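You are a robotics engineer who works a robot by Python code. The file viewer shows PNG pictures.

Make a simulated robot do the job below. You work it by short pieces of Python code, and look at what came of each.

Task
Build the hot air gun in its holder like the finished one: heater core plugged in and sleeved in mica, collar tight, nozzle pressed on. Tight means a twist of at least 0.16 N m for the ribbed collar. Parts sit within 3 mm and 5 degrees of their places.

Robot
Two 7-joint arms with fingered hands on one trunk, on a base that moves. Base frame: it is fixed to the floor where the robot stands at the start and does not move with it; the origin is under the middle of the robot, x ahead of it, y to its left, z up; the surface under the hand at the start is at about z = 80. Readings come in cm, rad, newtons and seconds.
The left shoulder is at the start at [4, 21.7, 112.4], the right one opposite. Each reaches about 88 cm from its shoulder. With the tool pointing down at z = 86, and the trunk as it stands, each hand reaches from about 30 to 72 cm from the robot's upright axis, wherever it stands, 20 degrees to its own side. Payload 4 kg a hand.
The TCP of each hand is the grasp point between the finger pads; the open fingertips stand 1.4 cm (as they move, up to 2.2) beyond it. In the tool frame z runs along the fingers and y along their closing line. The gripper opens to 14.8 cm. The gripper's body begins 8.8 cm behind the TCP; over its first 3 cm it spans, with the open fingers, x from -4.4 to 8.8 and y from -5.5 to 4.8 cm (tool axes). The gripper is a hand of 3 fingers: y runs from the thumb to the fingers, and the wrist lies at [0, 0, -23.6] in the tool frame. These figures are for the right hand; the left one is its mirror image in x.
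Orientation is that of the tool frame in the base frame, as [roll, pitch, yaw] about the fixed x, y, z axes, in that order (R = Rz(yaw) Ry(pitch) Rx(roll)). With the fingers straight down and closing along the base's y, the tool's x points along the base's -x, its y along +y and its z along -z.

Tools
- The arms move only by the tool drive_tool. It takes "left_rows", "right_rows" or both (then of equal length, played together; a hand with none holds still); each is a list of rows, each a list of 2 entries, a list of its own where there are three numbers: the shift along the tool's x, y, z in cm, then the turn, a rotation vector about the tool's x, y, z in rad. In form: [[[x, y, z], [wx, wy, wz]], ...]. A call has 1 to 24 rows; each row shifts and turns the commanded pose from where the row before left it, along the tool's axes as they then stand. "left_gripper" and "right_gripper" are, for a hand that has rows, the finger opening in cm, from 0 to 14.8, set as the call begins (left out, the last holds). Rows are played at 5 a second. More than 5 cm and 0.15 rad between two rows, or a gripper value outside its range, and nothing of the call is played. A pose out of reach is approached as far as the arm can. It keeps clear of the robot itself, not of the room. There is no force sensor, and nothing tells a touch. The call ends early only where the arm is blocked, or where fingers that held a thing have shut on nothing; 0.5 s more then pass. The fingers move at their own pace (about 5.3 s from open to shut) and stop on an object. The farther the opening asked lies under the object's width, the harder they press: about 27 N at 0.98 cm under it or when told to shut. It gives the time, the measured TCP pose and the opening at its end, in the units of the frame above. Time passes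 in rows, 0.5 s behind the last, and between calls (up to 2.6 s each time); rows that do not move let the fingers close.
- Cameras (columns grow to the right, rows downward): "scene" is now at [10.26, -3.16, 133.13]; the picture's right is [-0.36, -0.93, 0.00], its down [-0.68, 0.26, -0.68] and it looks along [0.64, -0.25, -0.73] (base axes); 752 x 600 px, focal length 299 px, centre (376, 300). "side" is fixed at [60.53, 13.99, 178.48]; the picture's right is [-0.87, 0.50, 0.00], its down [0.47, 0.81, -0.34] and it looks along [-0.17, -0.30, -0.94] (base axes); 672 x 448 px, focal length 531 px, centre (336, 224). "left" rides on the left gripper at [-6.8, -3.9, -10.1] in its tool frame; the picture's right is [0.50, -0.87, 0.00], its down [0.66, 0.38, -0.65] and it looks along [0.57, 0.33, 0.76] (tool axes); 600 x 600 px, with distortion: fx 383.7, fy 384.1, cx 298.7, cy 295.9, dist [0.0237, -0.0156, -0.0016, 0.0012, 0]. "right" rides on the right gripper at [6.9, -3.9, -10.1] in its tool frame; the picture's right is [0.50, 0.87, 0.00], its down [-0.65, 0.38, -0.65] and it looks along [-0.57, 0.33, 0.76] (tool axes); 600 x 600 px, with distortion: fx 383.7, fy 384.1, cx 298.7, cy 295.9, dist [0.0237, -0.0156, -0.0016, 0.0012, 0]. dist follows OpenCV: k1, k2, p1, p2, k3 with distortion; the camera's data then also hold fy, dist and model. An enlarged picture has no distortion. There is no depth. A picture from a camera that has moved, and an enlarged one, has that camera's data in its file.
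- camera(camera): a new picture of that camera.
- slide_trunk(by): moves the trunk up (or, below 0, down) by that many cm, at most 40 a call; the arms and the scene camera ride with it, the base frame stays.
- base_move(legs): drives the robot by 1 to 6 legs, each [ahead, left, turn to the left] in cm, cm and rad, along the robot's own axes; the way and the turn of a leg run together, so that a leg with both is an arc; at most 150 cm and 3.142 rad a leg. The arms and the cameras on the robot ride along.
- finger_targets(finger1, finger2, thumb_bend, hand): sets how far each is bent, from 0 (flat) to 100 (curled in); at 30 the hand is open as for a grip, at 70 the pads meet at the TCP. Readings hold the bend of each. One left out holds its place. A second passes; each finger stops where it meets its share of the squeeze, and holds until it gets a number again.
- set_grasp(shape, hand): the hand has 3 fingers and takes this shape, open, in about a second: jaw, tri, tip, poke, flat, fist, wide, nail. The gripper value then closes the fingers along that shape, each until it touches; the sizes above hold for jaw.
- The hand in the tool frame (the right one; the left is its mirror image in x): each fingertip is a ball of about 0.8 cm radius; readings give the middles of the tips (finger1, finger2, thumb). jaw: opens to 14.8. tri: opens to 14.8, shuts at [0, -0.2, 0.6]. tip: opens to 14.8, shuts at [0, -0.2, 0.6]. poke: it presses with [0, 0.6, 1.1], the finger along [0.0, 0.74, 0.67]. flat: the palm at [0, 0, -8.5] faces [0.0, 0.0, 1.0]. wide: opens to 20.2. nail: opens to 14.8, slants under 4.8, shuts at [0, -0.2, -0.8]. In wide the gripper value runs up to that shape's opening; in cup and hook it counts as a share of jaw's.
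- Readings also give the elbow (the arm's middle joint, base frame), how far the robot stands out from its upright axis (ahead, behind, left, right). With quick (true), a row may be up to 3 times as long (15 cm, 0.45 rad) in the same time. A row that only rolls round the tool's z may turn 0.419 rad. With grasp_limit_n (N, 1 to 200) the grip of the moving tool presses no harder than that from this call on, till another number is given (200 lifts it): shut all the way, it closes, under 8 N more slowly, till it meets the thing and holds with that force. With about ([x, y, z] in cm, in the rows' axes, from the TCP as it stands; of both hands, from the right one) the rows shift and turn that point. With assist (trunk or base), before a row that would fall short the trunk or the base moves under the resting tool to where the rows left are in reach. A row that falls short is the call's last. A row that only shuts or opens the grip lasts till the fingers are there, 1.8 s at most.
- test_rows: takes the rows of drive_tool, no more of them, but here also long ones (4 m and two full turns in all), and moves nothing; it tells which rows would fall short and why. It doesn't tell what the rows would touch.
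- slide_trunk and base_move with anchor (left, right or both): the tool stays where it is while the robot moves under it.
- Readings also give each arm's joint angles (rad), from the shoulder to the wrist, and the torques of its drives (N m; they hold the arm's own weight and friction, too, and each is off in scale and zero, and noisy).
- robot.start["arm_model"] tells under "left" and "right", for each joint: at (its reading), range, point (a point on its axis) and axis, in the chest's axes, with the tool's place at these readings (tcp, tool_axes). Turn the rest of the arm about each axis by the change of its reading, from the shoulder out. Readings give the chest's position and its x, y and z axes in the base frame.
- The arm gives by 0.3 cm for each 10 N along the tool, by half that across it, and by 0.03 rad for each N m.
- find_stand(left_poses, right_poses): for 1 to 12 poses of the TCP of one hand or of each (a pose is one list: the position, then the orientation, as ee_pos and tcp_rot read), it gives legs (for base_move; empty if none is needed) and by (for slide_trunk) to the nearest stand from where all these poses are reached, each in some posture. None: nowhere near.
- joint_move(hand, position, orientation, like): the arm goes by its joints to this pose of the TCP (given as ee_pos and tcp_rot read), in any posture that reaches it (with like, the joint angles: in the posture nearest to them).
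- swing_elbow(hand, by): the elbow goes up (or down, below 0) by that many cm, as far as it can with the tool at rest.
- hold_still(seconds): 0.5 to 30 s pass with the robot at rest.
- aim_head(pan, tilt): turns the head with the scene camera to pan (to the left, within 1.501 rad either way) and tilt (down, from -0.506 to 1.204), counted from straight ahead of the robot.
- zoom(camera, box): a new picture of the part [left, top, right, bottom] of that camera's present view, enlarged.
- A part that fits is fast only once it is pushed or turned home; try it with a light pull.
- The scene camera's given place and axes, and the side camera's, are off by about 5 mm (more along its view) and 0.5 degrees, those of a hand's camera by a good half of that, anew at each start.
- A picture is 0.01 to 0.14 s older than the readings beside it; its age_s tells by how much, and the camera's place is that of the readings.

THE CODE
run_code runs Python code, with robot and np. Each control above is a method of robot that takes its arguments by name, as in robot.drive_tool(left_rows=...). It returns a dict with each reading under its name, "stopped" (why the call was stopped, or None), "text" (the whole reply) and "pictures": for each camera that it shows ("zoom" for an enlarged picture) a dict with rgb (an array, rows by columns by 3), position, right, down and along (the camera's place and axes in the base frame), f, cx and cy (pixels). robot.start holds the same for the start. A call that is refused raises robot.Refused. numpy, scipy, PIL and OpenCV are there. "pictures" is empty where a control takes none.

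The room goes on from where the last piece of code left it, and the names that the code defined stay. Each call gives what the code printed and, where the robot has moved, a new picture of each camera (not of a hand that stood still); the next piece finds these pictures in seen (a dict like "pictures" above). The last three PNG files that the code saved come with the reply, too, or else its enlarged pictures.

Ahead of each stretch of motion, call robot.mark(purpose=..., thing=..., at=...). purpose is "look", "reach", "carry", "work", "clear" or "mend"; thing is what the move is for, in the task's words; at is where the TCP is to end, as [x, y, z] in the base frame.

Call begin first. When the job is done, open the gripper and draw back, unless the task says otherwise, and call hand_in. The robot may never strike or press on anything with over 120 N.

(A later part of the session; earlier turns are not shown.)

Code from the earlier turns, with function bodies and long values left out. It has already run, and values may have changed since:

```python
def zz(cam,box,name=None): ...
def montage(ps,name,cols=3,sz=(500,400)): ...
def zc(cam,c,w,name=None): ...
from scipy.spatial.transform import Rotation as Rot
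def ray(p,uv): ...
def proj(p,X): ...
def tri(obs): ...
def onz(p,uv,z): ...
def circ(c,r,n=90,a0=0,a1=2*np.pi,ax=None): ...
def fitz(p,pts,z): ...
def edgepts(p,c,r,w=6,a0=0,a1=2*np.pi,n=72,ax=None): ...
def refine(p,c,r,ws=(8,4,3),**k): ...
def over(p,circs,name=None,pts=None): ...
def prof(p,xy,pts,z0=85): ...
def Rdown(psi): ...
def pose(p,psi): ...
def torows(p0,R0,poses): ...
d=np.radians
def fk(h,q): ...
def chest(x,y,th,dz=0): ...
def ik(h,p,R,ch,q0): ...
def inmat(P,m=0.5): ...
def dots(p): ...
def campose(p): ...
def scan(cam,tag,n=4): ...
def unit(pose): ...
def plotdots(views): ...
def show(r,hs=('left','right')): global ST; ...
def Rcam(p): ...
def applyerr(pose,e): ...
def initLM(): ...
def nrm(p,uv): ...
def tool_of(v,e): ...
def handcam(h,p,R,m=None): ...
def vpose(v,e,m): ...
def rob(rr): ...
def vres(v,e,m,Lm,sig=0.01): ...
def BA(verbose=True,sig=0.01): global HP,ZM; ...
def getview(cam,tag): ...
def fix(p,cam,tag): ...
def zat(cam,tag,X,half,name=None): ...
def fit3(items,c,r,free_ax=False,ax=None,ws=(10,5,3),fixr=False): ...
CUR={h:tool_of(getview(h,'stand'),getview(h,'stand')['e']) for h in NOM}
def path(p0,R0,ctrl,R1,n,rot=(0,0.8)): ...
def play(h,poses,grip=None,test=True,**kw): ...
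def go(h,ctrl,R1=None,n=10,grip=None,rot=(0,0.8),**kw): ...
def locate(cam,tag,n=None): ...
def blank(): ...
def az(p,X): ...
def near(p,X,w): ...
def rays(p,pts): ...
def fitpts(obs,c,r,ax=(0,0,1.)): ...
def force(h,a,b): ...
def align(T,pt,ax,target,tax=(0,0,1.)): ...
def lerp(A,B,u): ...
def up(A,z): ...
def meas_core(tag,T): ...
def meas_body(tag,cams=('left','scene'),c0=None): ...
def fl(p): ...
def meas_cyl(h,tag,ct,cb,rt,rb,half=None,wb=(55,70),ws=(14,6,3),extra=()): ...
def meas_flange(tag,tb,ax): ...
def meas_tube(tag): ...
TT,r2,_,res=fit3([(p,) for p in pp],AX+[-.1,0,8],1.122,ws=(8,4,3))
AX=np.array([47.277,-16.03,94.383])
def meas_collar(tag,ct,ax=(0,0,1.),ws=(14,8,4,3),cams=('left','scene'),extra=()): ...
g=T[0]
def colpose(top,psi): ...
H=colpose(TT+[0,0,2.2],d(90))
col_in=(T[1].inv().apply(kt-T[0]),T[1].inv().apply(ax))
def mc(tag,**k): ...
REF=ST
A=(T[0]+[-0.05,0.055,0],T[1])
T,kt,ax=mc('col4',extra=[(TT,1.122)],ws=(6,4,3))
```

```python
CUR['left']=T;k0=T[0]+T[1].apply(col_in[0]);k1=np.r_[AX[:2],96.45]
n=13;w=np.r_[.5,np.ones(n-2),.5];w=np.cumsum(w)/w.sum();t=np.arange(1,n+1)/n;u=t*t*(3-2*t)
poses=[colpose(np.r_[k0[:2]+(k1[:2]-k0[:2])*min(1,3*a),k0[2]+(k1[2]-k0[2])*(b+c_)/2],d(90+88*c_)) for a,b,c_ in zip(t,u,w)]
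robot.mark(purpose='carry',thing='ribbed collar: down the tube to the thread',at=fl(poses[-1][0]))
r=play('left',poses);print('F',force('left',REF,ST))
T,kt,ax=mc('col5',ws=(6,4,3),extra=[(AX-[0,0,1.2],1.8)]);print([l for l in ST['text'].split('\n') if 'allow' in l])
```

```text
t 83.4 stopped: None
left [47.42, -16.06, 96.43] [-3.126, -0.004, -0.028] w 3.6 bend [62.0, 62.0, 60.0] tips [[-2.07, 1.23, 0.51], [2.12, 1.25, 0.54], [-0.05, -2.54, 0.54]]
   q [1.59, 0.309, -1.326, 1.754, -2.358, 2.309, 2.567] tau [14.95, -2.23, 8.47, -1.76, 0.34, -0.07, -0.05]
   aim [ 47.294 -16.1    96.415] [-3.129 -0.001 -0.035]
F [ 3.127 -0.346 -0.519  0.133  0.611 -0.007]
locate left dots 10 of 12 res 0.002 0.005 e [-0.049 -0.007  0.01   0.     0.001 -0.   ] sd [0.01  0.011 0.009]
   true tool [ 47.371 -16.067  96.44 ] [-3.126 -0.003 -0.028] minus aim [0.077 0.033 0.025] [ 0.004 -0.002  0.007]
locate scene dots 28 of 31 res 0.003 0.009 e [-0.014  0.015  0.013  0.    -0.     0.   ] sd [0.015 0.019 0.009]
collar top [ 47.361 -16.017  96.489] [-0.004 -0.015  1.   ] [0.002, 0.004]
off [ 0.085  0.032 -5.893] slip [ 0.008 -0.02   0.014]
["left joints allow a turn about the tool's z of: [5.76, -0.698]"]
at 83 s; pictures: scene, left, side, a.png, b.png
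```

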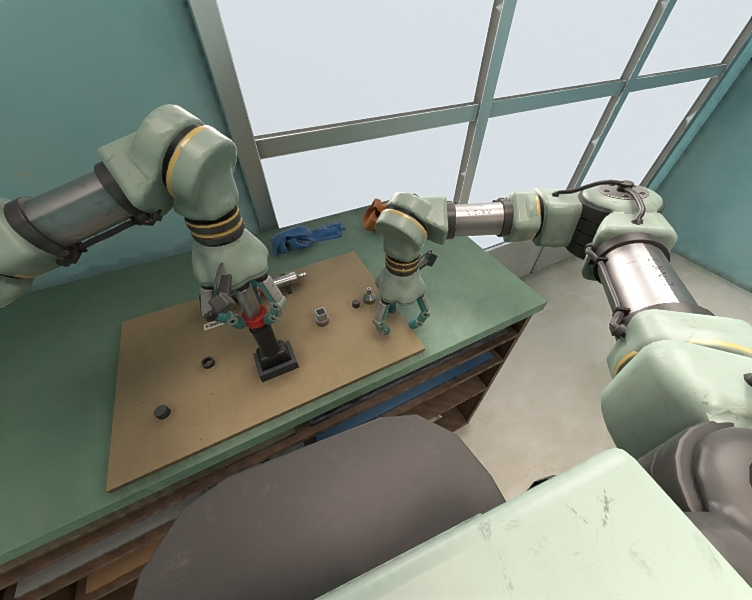

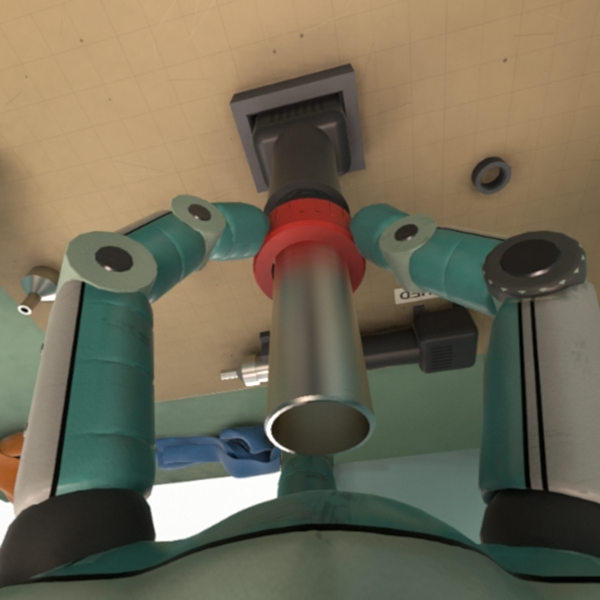

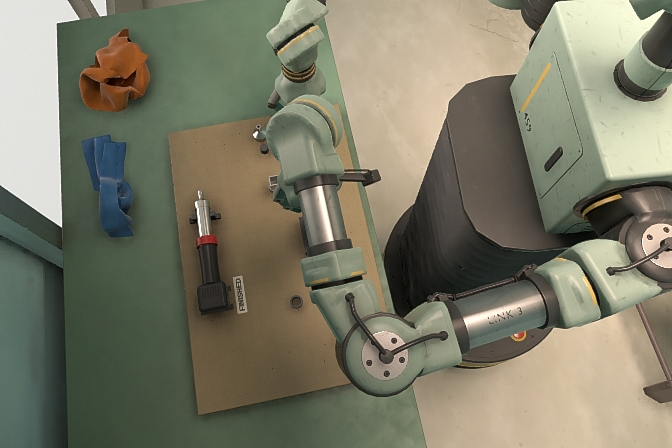

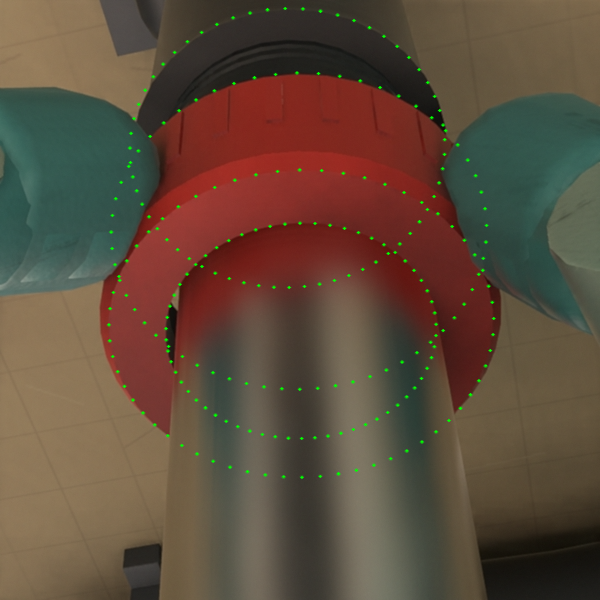

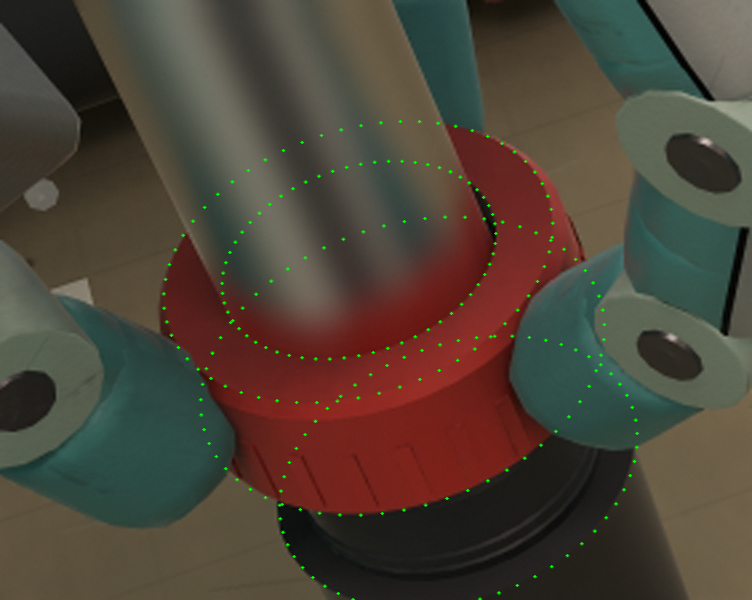

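```python
REF=ST;CUR['left']=T;A=(T[0]+[-0.05,0,0],T[1])
r=play('left',[up(A,z) for z in(-.2,-.45,-.7,-.9,-1.1)]);print('F',force('left',REF,ST))
T,kt,ax=mc('col6',ws=(6,4,3),extra=[(AX-[0,0,1.2],1.8)])
```

```text
t 84.6 stopped: None
left [47.27, -16.1, 95.52] [-3.129, -0.006, -0.03] w 3.64 bend [62.0, 62.0, 60.0] tips [[-2.07, 1.23, 0.51], [2.12, 1.25, 0.54], [-0.01, -2.35, 0.49]]
   q [1.573, 0.312, -1.33, 1.761, -2.367, 2.295, 2.576] tau [11.99, -1.14, 6.17, -1.88, 0.23, -0.04, -0.04]
   aim [ 47.321 -16.067  95.34 ] [-3.126 -0.003 -0.028]
F [-1.249 -1.504  7.319  0.154 -0.079 -0.006]
locate left dots 10 of 12 res 0.002 0.006 e [ 0.043  0.048  0.153 -0.001  0.001  0.   ] sd [0.009 0.011 0.009]
   true tool [ 47.313 -16.052  95.673] [-3.13  -0.005 -0.03 ] minus aim [-0.008  0.015  0.333] [-0.004 -0.002 -0.001]
locate scene dots 29 of 32 res 0.003 0.007 e [-0.009  0.018  0.004  0.    -0.    -0.   ] sd [0.015 0.018 0.009]
collar top [ 47.305 -16.01   95.774] [ 0.021 -0.01   1.   ] [0.003, 0.007]
off [ 0.029  0.039 -6.608] slip [ 0.01  -0.028  0.067]
at 85 s; pictures: scene, left, side, a.png, b.png
```

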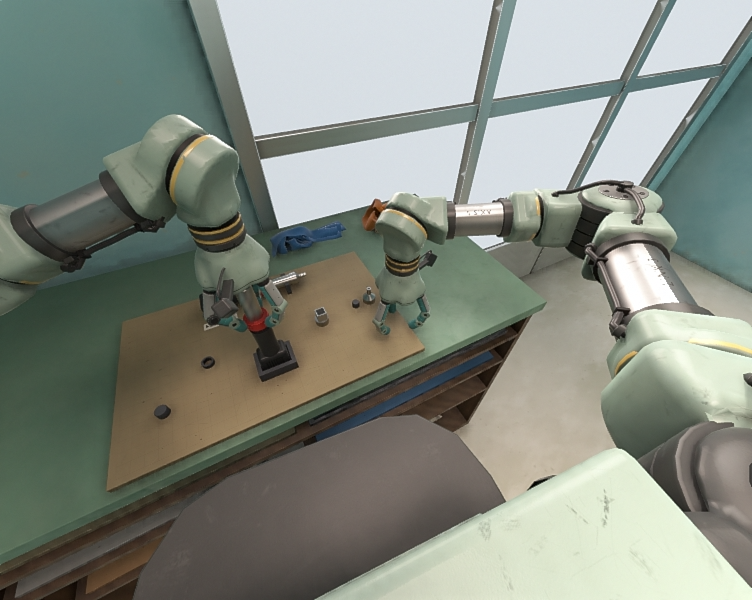

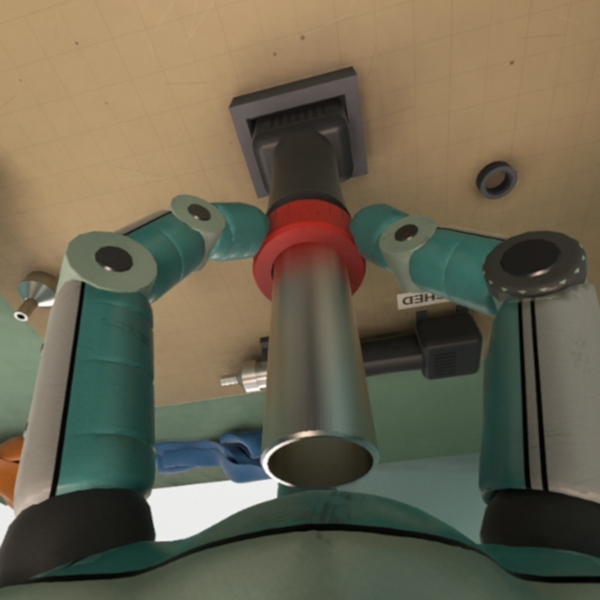

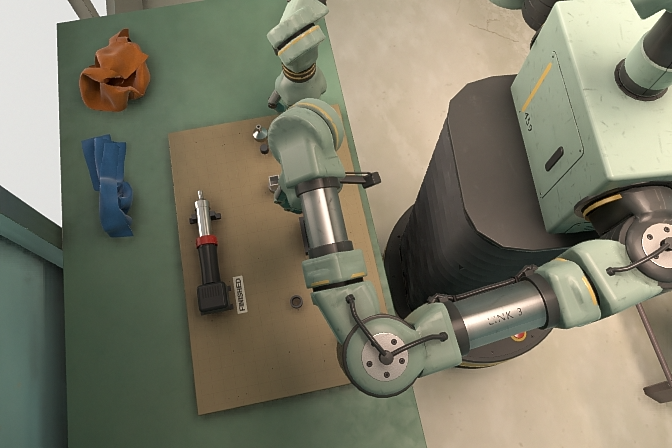

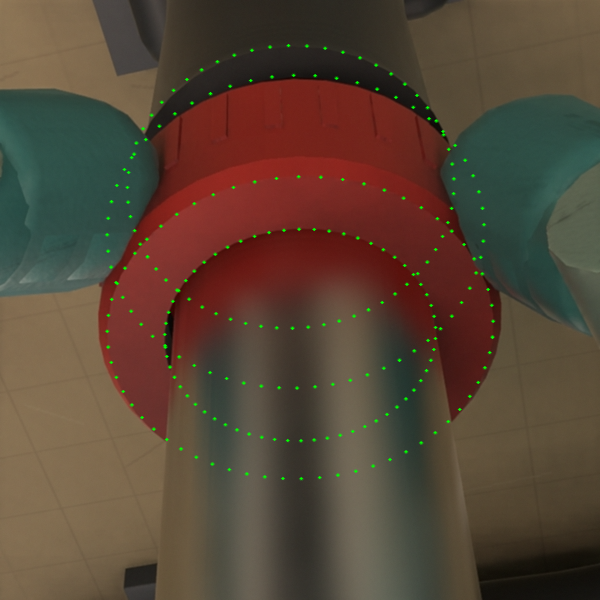

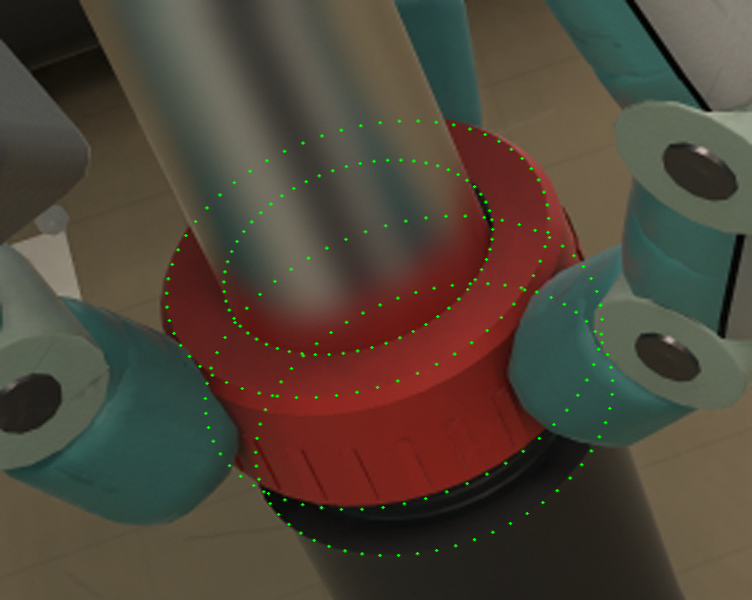

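```python
def turned(A,ang,dz,piv):
    Rz=Rot.from_euler('z',-ang);piv=np.r_[piv[:2],A[0][2]]
    return piv+Rz.apply(A[0]-piv)+[0,0,dz],Rz*A[1]
A=CUR['left'];piv=A[0]+A[1].apply(col_in[0])
robot.mark(purpose='work',thing='ribbed collar: screw it on',at=fl(A[0]))
n=15;ang=2.15
r=play('left',[turned(A,ang*(i+1)/n,-0.03*(i+1)/n,piv) for i in range(n)]);print('F',force('left',REF,ST))
def mc2(tag,z=None,cams=('left','scene')):
    T=locate('left',tag) if 'left' in cams else None
    for cam in cams:
        if cam!='left': locate(cam,tag)
    c0=np.r_[AX[:2],z] if T is None else T[0]+T[1].apply(col_in[0])
    if z is not None: c0[2]=z
    pp=[zat(cam,tag,c0-[0,0,.8],3.0) for cam in cams]
    b,rb,_,res=fit3([near(p,c0,40) for p in pp],c0-[0,0,1.6],1.98,ws=(14,8,4,3),fixr=True)
    t,rt,_,res2=fit3([near(p,c0,125) for p in pp],b+[0,0,1.6],1.85,ws=(6,4,3),fixr=True)
    print('collar bottom',b,res,'top',t,res2)
    for p,nm in zip(pp,'abc'): over(p,[(t,1.85),(b,1.98),(AX-[0,0,1.2],1.8)],nm)
    return T,t
T,kt=mc2('col7')
```

```text
t 88.3 stopped: None
left [47.32, -15.96, 95.63] [-3.127, -0.007, -2.174] w 3.67 bend [62.0, 62.0, 60.0] tips [[-2.07, 1.23, 0.51], [2.0, 1.17, 0.52], [0.08, -2.5, 0.49]]
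   q [1.763, 0.349, -1.59, 1.787, -2.012, 1.902, 0.641] tau [13.54, -2.61, 6.81, -3.21, 0.21, -0.31, -0.16]
   aim [ 47.236 -15.973  95.31 ] [-3.126 -0.003 -2.178]
F [-3.159  2.644  4.108 -0.424 -0.588  0.104]
locate left dots 10 of 14 res 0.003 0.004 e [-0.076 -0.043 -0.007 -0.    -0.001  0.   ] sd [0.011 0.011 0.008]
   true tool [ 47.244 -16.003  95.623] [-3.126 -0.007 -2.174] minus aim [ 0.009 -0.03   0.313] [-0.003  0.003  0.004]
locate scene dots 30 of 33 res 0.003 0.011 e [-0.009  0.017  0.     0.    -0.    -0.   ] sd [0.015 0.018 0.009]
collar bottom [ 47.301 -16.031  94.172] [0.002, 0.003] top [ 47.307 -16.029  95.74 ] [0.005, 0.005]
at 88 s; pictures: scene, left, side, a.png, b.png
```

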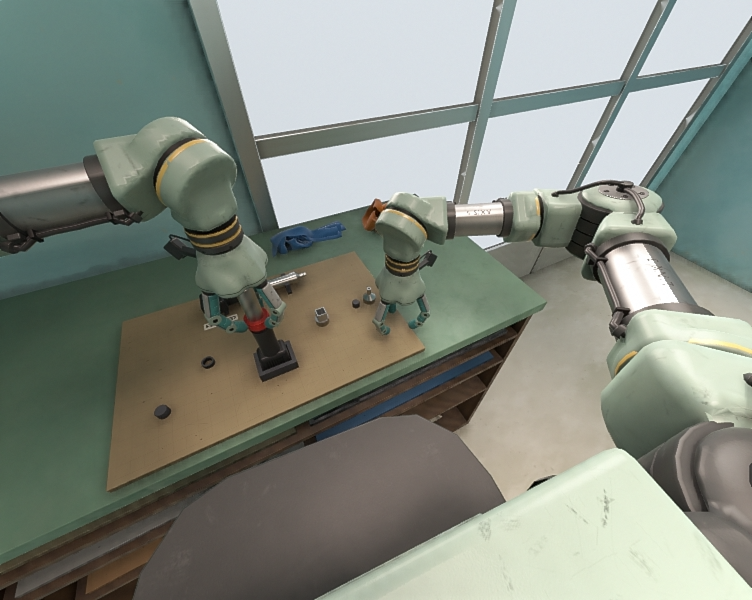

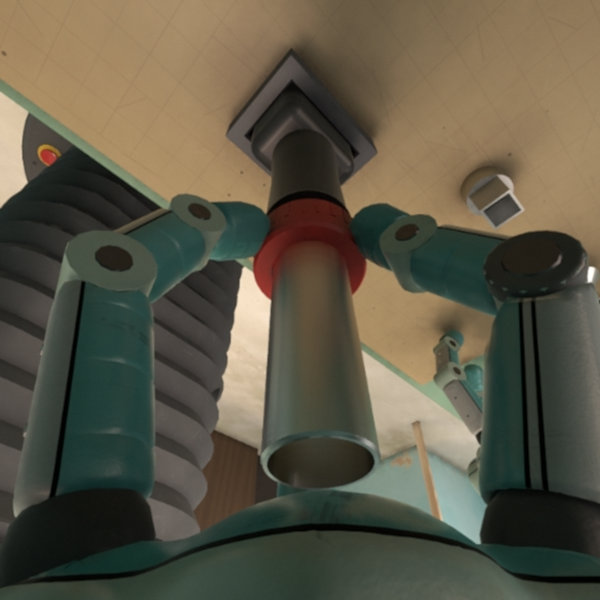

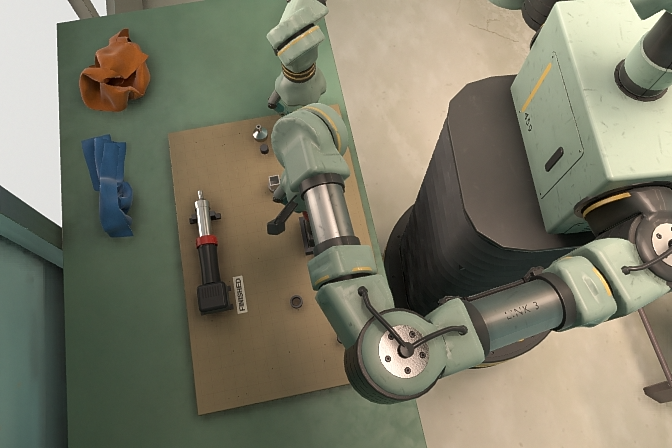

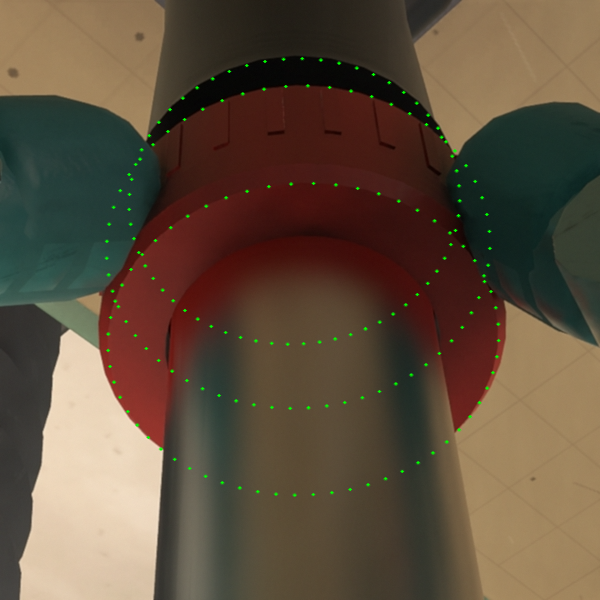

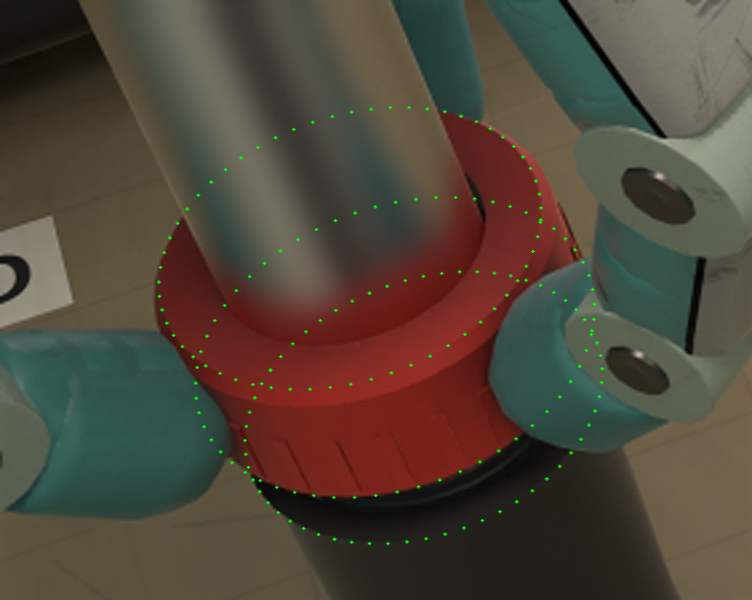

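```python
A=CUR['left'];n=12;ang=1.75
r=play('left',[turned(A,ang*(i+1)/n,-0.03*(i+1)/n,piv) for i in range(n)]);print('F',force('left',REF,ST))
T,kt=mc2('col8',z=95.7);print([l for l in ST['text'].split('\n') if 'allow' in l])
```

```text
t 91.1 stopped: None
left [47.31, -15.96, 95.55] [-3.126, 0.001, 2.358] w 3.67 bend [62.0, 62.0, 60.0] tips [[-2.07, 1.23, 0.51], [2.08, 1.17, 0.52], [0.08, -2.5, 0.49]]
   q [1.873, 0.342, -1.747, 1.77, -1.826, 1.719, -1.077] tau [13.38, -1.63, 6.67, -2.89, 0.27, -0.3, -0.18]
   aim [ 47.339 -15.934  95.28 ] [-3.126 -0.003  2.355]
F [-3.51   0.767  4.256 -0.029 -0.728  0.13 ]
locate left dots 11 of 13 res 0.002 0.005 e [ 0.038 -0.014  0.019 -0.001  0.001  0.001] sd [0.012 0.009 0.008]
   true tool [ 47.348 -15.974  95.569] [-3.124  0.001  2.359] minus aim [ 0.009 -0.039  0.289] [-0.004 -0.002  0.004]
locate scene dots 30 of 34 res 0.003 0.008 e [-0.008  0.016  0.005  0.    -0.    -0.   ] sd [0.015 0.018 0.009]
collar bottom [ 47.294 -16.02   94.119] [0.003, 0.003] top [ 47.299 -16.025  95.688] [0.002, 0.004]
["left joints allow a turn about the tool's z of: [1.92, -4.712]"]
at 91 s; pictures: scene, left, side, a.png, b.png
```

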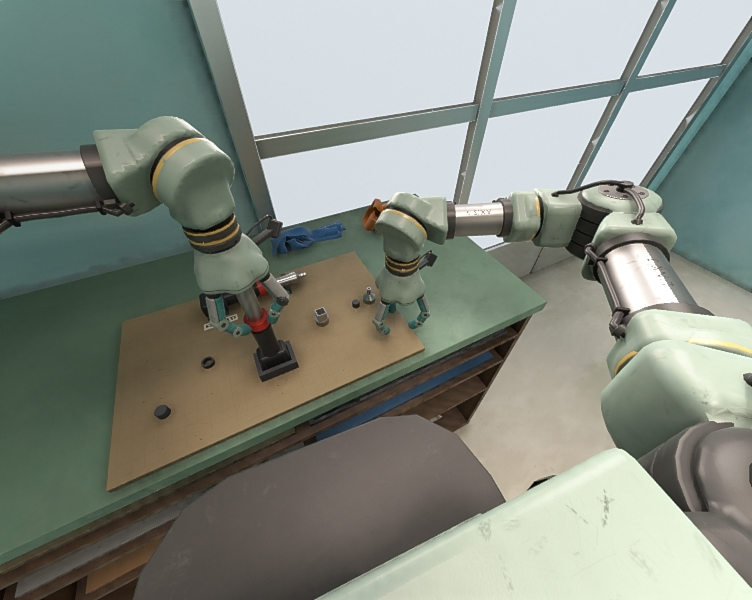

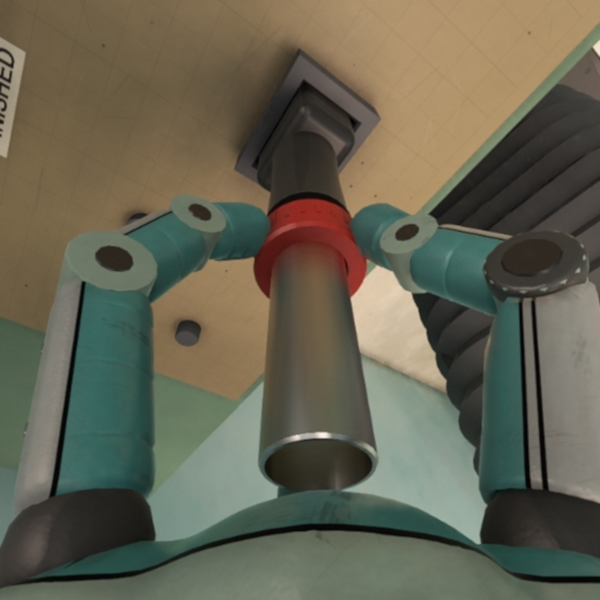

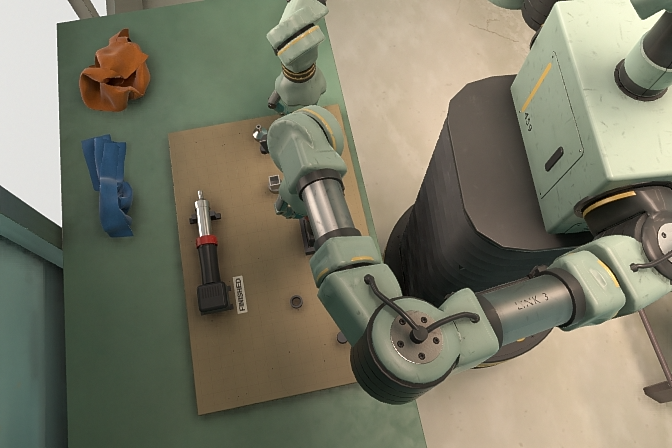

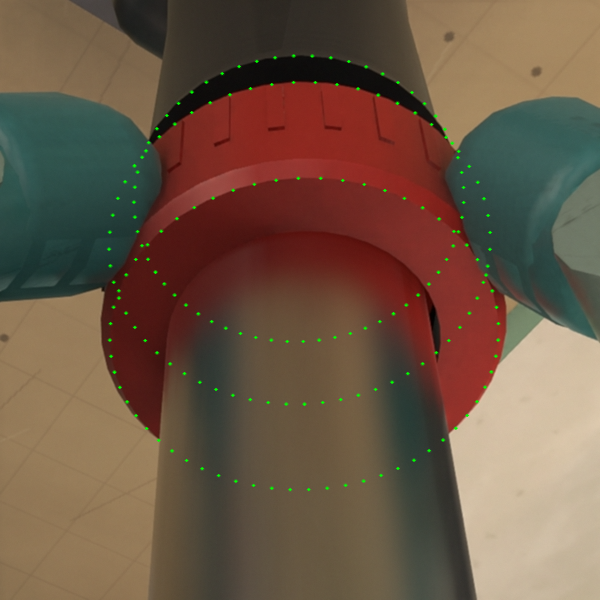

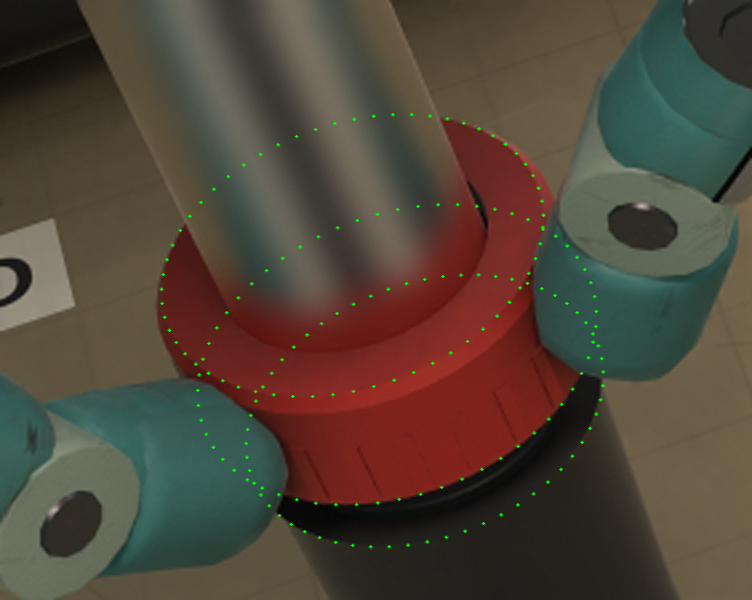

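```python
A=CUR['left'];n=11;ang=1.62
r=play('left',[turned(A,ang*(i+1)/n,0.1*(i+1)/n,piv) for i in range(n)]);print('F',force('left',REF,ST))
T,kt=mc2('col9',z=95.65);print([l for l in ST['text'].split('\n') if 'allow' in l])
```

```text
t 93.7 stopped: None
left [47.35, -16.07, 95.5] [-3.128, -0.002, 0.733] w 3.67 bend [62.0, 62.0, 60.0] tips [[-2.07, 1.23, 0.51], [2.01, 1.18, 0.6], [0.08, -2.5, 0.49]]
   q [1.944, 0.311, -1.85, 1.752, -1.726, 1.635, -2.695] tau [15.03, -1.59, 7.35, -4.26, 0.24, -0.01, -0.17]
   aim [ 47.364 -16.035  95.38 ] [-3.126 -0.003  0.735]
F [-5.395  1.294 -0.29  -0.49  -1.045  0.09 ]
locate left dots 15 of 23 res 0.002 0.007 e [ 0.077  0.024  0.073 -0.001  0.002  0.001] sd [0.007 0.008 0.006]
   true tool [ 47.427 -16.046  95.573] [-3.127 -0.     0.734] minus aim [ 0.062 -0.011  0.193] [-0.003  0.001 -0.001]
locate scene dots 29 of 32 res 0.003 0.007 e [-0.011  0.014  0.004  0.    -0.     0.   ] sd [0.015 0.018 0.009]
collar bottom [ 47.377 -16.     94.064] [0.003, 0.003] top [ 47.369 -15.999  95.65 ] [0.004, 0.004]
["left joints allow a turn about the tool's z of: [0.175, -6.283]"]
at 94 s; pictures: scene, left, side, a.png, b.png
```

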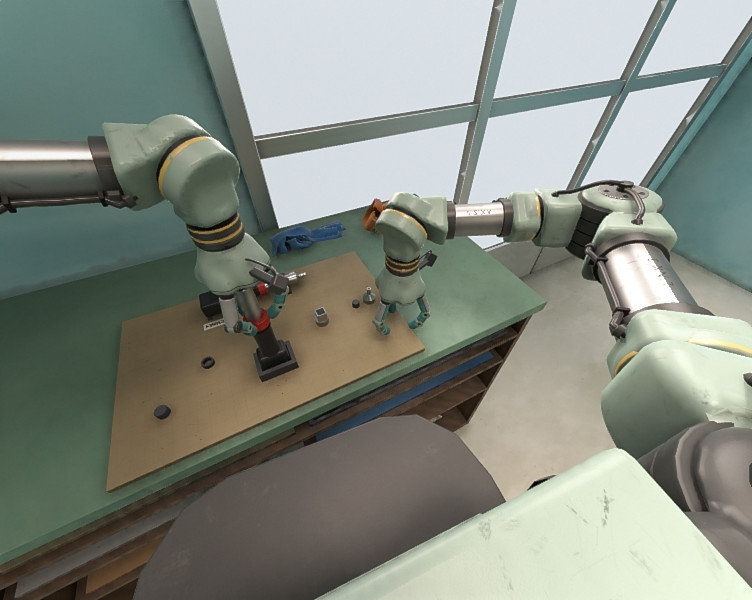

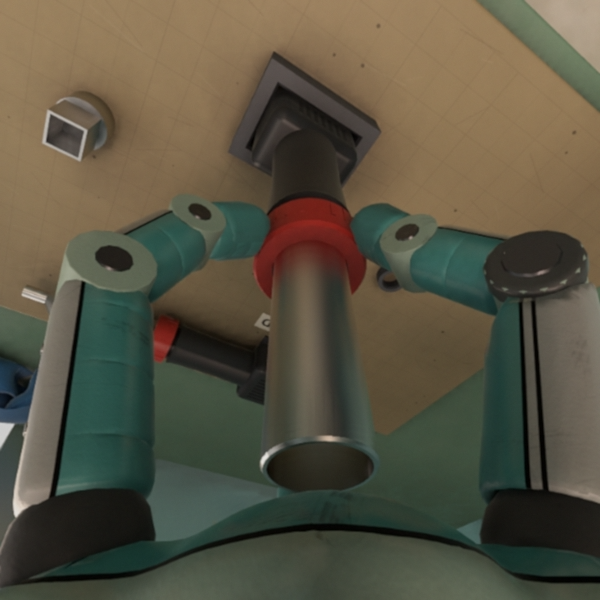

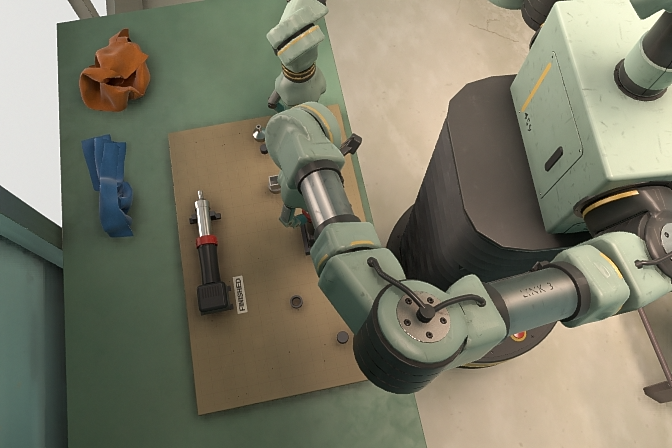

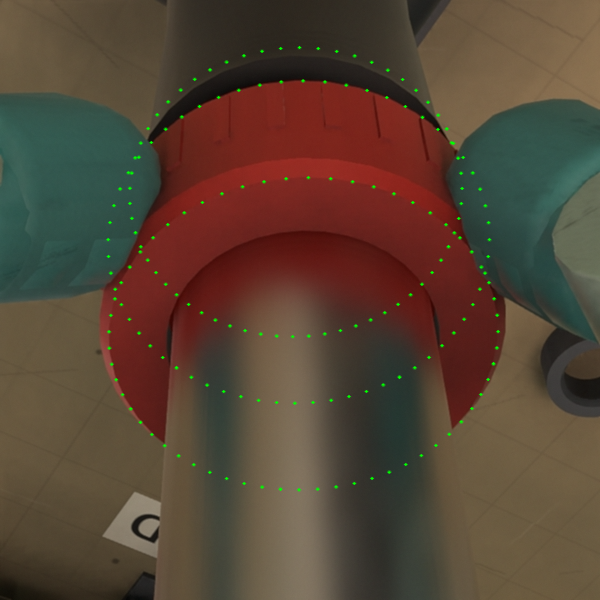

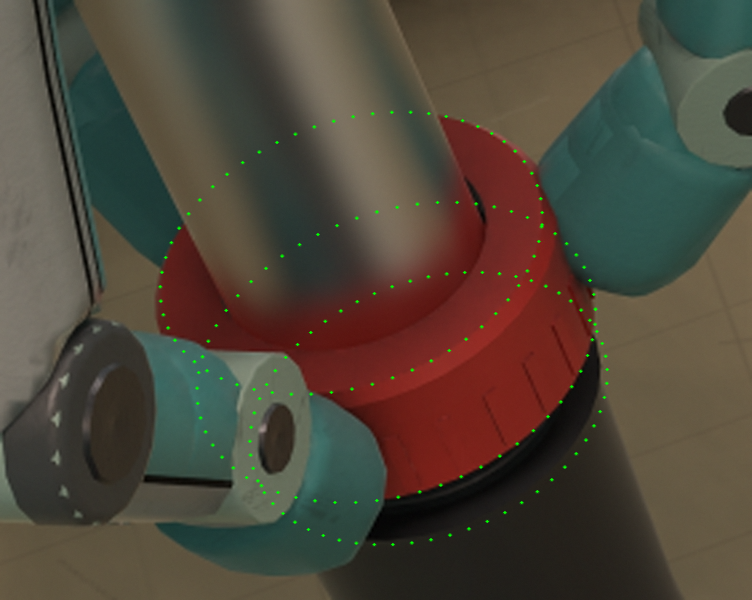

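```python
PSI=d(178)-2.15-1.75-1.62
def rolls(p0,p1,psi0,psi1,step=0.4):
    n=int(np.ceil(abs(psi1-psi0)/step))+1;w=np.r_[.5,np.ones(n-2),.5];w=np.cumsum(w)/w.sum()
    return [(np.array(p0)+(np.array(p1)-p0)*u,Rdown(psi0+(psi1-psi0)*u)) for u in w]
_tr=torows
def torows(p0,R0,poses): return [[[round(x,6)+0.0 for x in a],[round(x,7)+0.0 for x in b]] for a,b in _tr(p0,R0,poses)]
C0=np.array([47.27,-16.01,95.42])
robot.mark(purpose='work',thing='ribbed collar: wind the wrist back for the next stroke',at=fl(C0))
A=CUR['left'];B=(C0,Rdown(PSI))
r=play('left',[lerp(A,B,.5),B]+rolls(C0,C0,PSI,PSI+5.6),grip=5.6);PSI+=5.6
T,kt=mc2('col10',z=95.65);sh=meas_body('col10');print([l for l in ST['text'].split('\n') if 'allow' in l])
```

```text
t 97.5 stopped: None
left [47.24, -16.01, 95.56] [-3.141, -0.002, 0.046] w 5.59 bend [55.0, 55.0, 55.0] tips [[-3.09, 1.74, 0.61], [3.12, 1.67, 0.64], [0.02, -3.66, 0.59]]
   q [1.562, 0.323, -1.326, 1.777, -2.358, 2.272, 2.67] tau [15.15, -2.38, 8.53, -2.22, 0.35, 0.07, -0.06]
   aim [ 47.27 -16.01  95.42] [-3.142  0.     0.045]
locate left dots 10 of 13 res 0.003 0.005 e [ 0.005 -0.03   0.039 -0.001  0.002 -0.001] sd [0.009 0.01  0.008]
   true tool [ 47.245 -16.04   95.599] [ 3.141 -0.     0.045] minus aim [-0.025 -0.03   0.179] [-0. -0.  0.]
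locate scene dots 29 of 34 res 0.002 0.008 e [-0.007  0.013  0.004  0.    -0.     0.   ] sd [0.015 0.018 0.008]
collar bottom [ 47.309 -16.031  94.03 ] [0.003, 0.003] top [ 47.284 -16.02   95.632] [0.002, 0.003]
shoulder [ 47.286 -16.022  93.183] 1.7993830220575415 [0.003, 0.004] moved [0.039 0.024 0.   ]
["left joints allow a turn about the tool's z of: [5.934, -0.698]"]
at 97 s; pictures: scene, left, side, a.png, b.png, c.png
```

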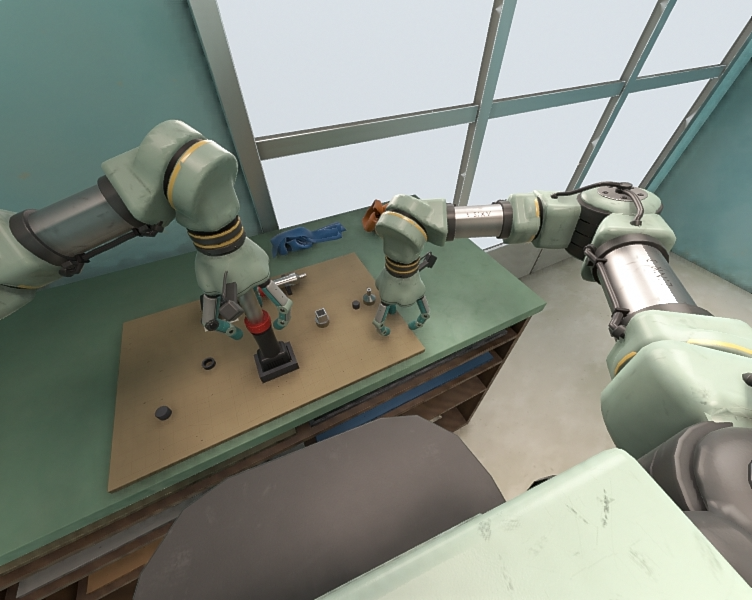

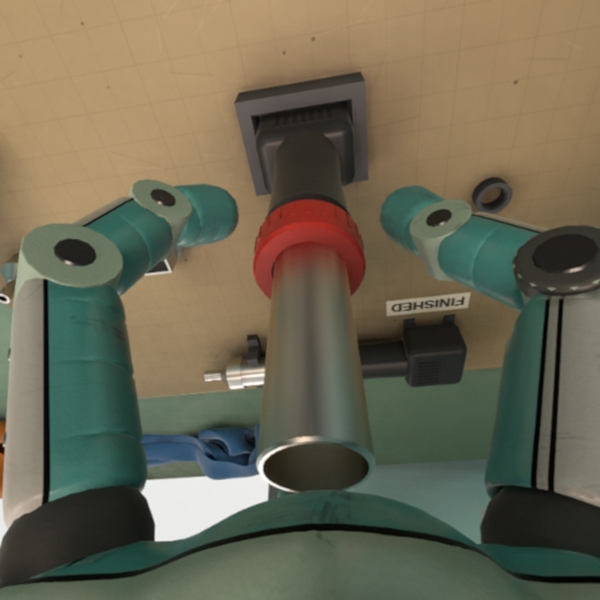

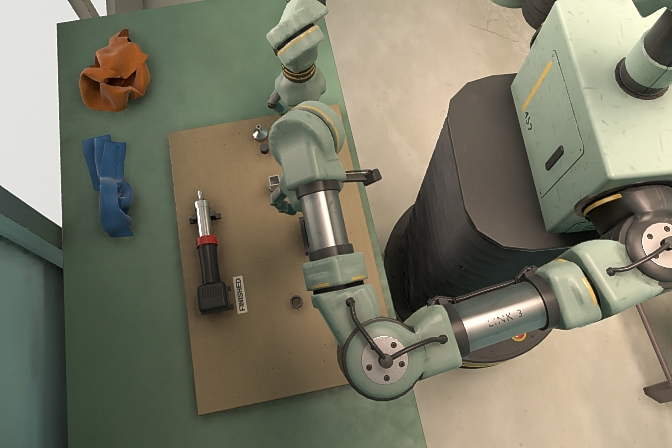

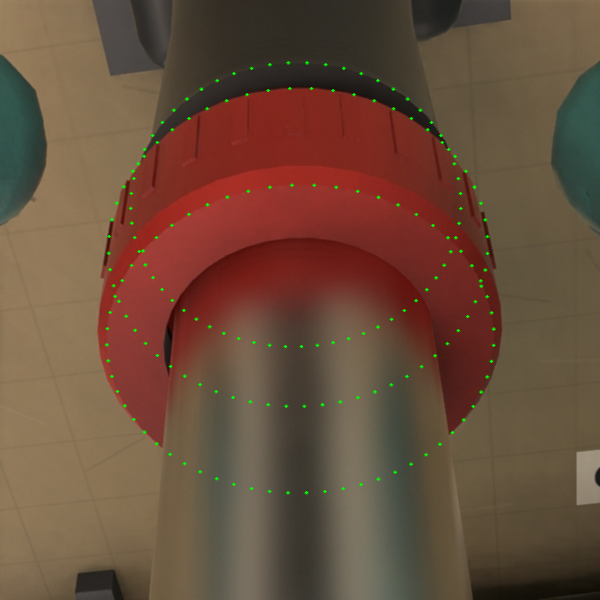

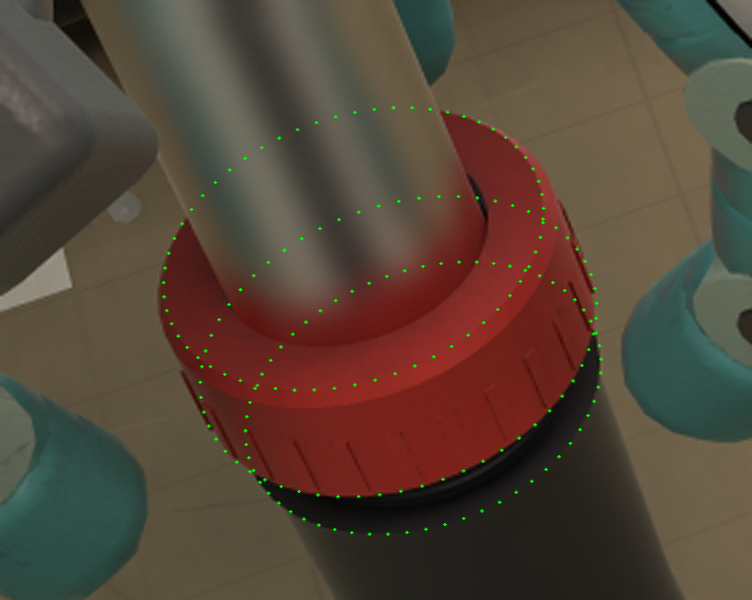

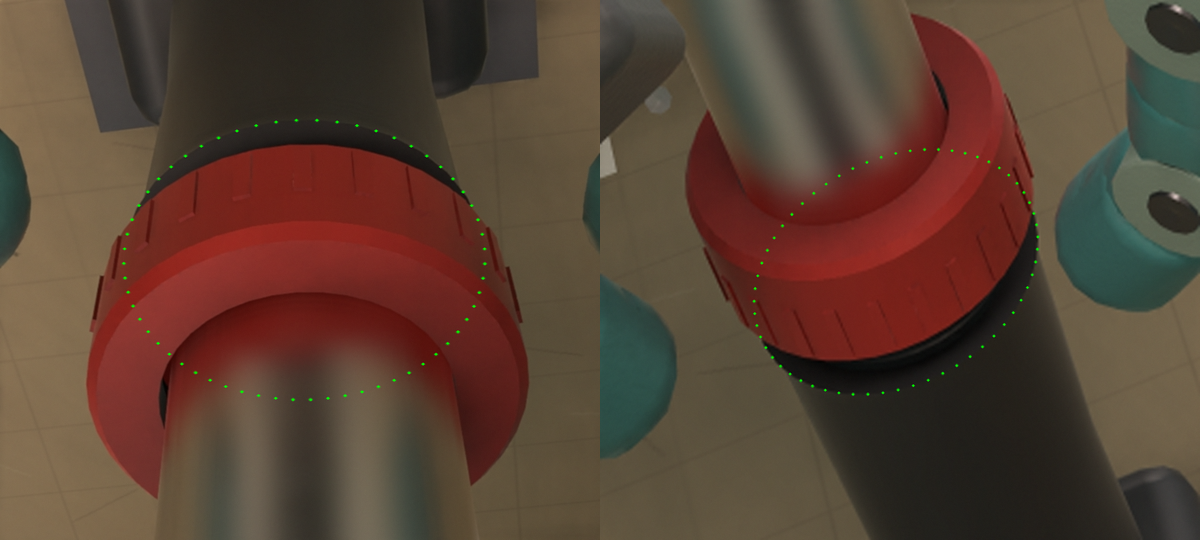

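```python
robot.mark(purpose='work',thing='ribbed collar: screw it on',at=fl(C0-[0,0,.2]))
r=play('left',[CUR['left']],grip=0,grasp_limit_n=14)
C1=C0-[0,0,.25]
r=play('left',rolls(C0,C1,PSI,PSI-5.65,0.36));PSI-=5.65;C0=C1
T,kt=mc2('col11',z=95.45);sh=meas_body('col11');print(kt-sh)
```

```text
t 99.0 stopped: None
left [47.25, -16.01, 95.54] [-3.141, -0.003, 0.043] w 3.36 bend [61.0, 61.0, 61.0] tips [[-2.19, 1.24, 0.46], [2.2, 1.29, 0.6], [0.06, -2.38, 0.56]]
   q [1.562, 0.321, -1.328, 1.777, -2.356, 2.271, 2.667] tau [15.18, -1.78, 8.6, -1.94, 0.35, -0.11, -0.07]
   aim [ 47.27 -16.01  95.42] [-3.142  0.     0.045]
t 102.9 stopped: None
left [47.32, -16.02, 95.16] [3.139, 0.005, 0.679] w 3.52 bend [61.0, 61.0, 61.0] tips [[-2.2, 1.22, 0.54], [2.08, 1.3, 0.52], [-0.01, -2.33, 0.54]]
   q [1.934, 0.321, -1.852, 1.777, -1.738, 1.604, -2.719] tau [14.36, -2.0, 6.7, -3.89, 0.08, -0.18, -0.14]
   aim [ 47.27 -16.01  95.17] [3.142 0.    0.678]
locate left dots 14 of 24 res 0.002 0.004 e [-0.006  0.026  0.122 -0.     0.002  0.   ] sd [0.007 0.009 0.007]
   true tool [ 47.314 -15.994  95.282] [3.14  0.007 0.679] minus aim [0.044 0.016 0.112] [-0.005  0.004  0.001]
locate scene dots 29 of 34 res 0.003 0.008 e [-0.007  0.013  0.007  0.    -0.     0.   ] sd [0.015 0.018 0.008]
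collar bottom [ 47.383 -16.07   93.88 ] [0.002, 0.003] top [ 47.38  -16.073  95.466] [0.003, 0.006]
shoulder [ 47.361 -16.07   93.218] 1.8090896738256992 [0.004, 0.005] moved [ 0.114 -0.025  0.035]
[ 0.02  -0.003  2.248]
at 103 s; pictures: scene, left, side, a.png, b.png, c.png
```

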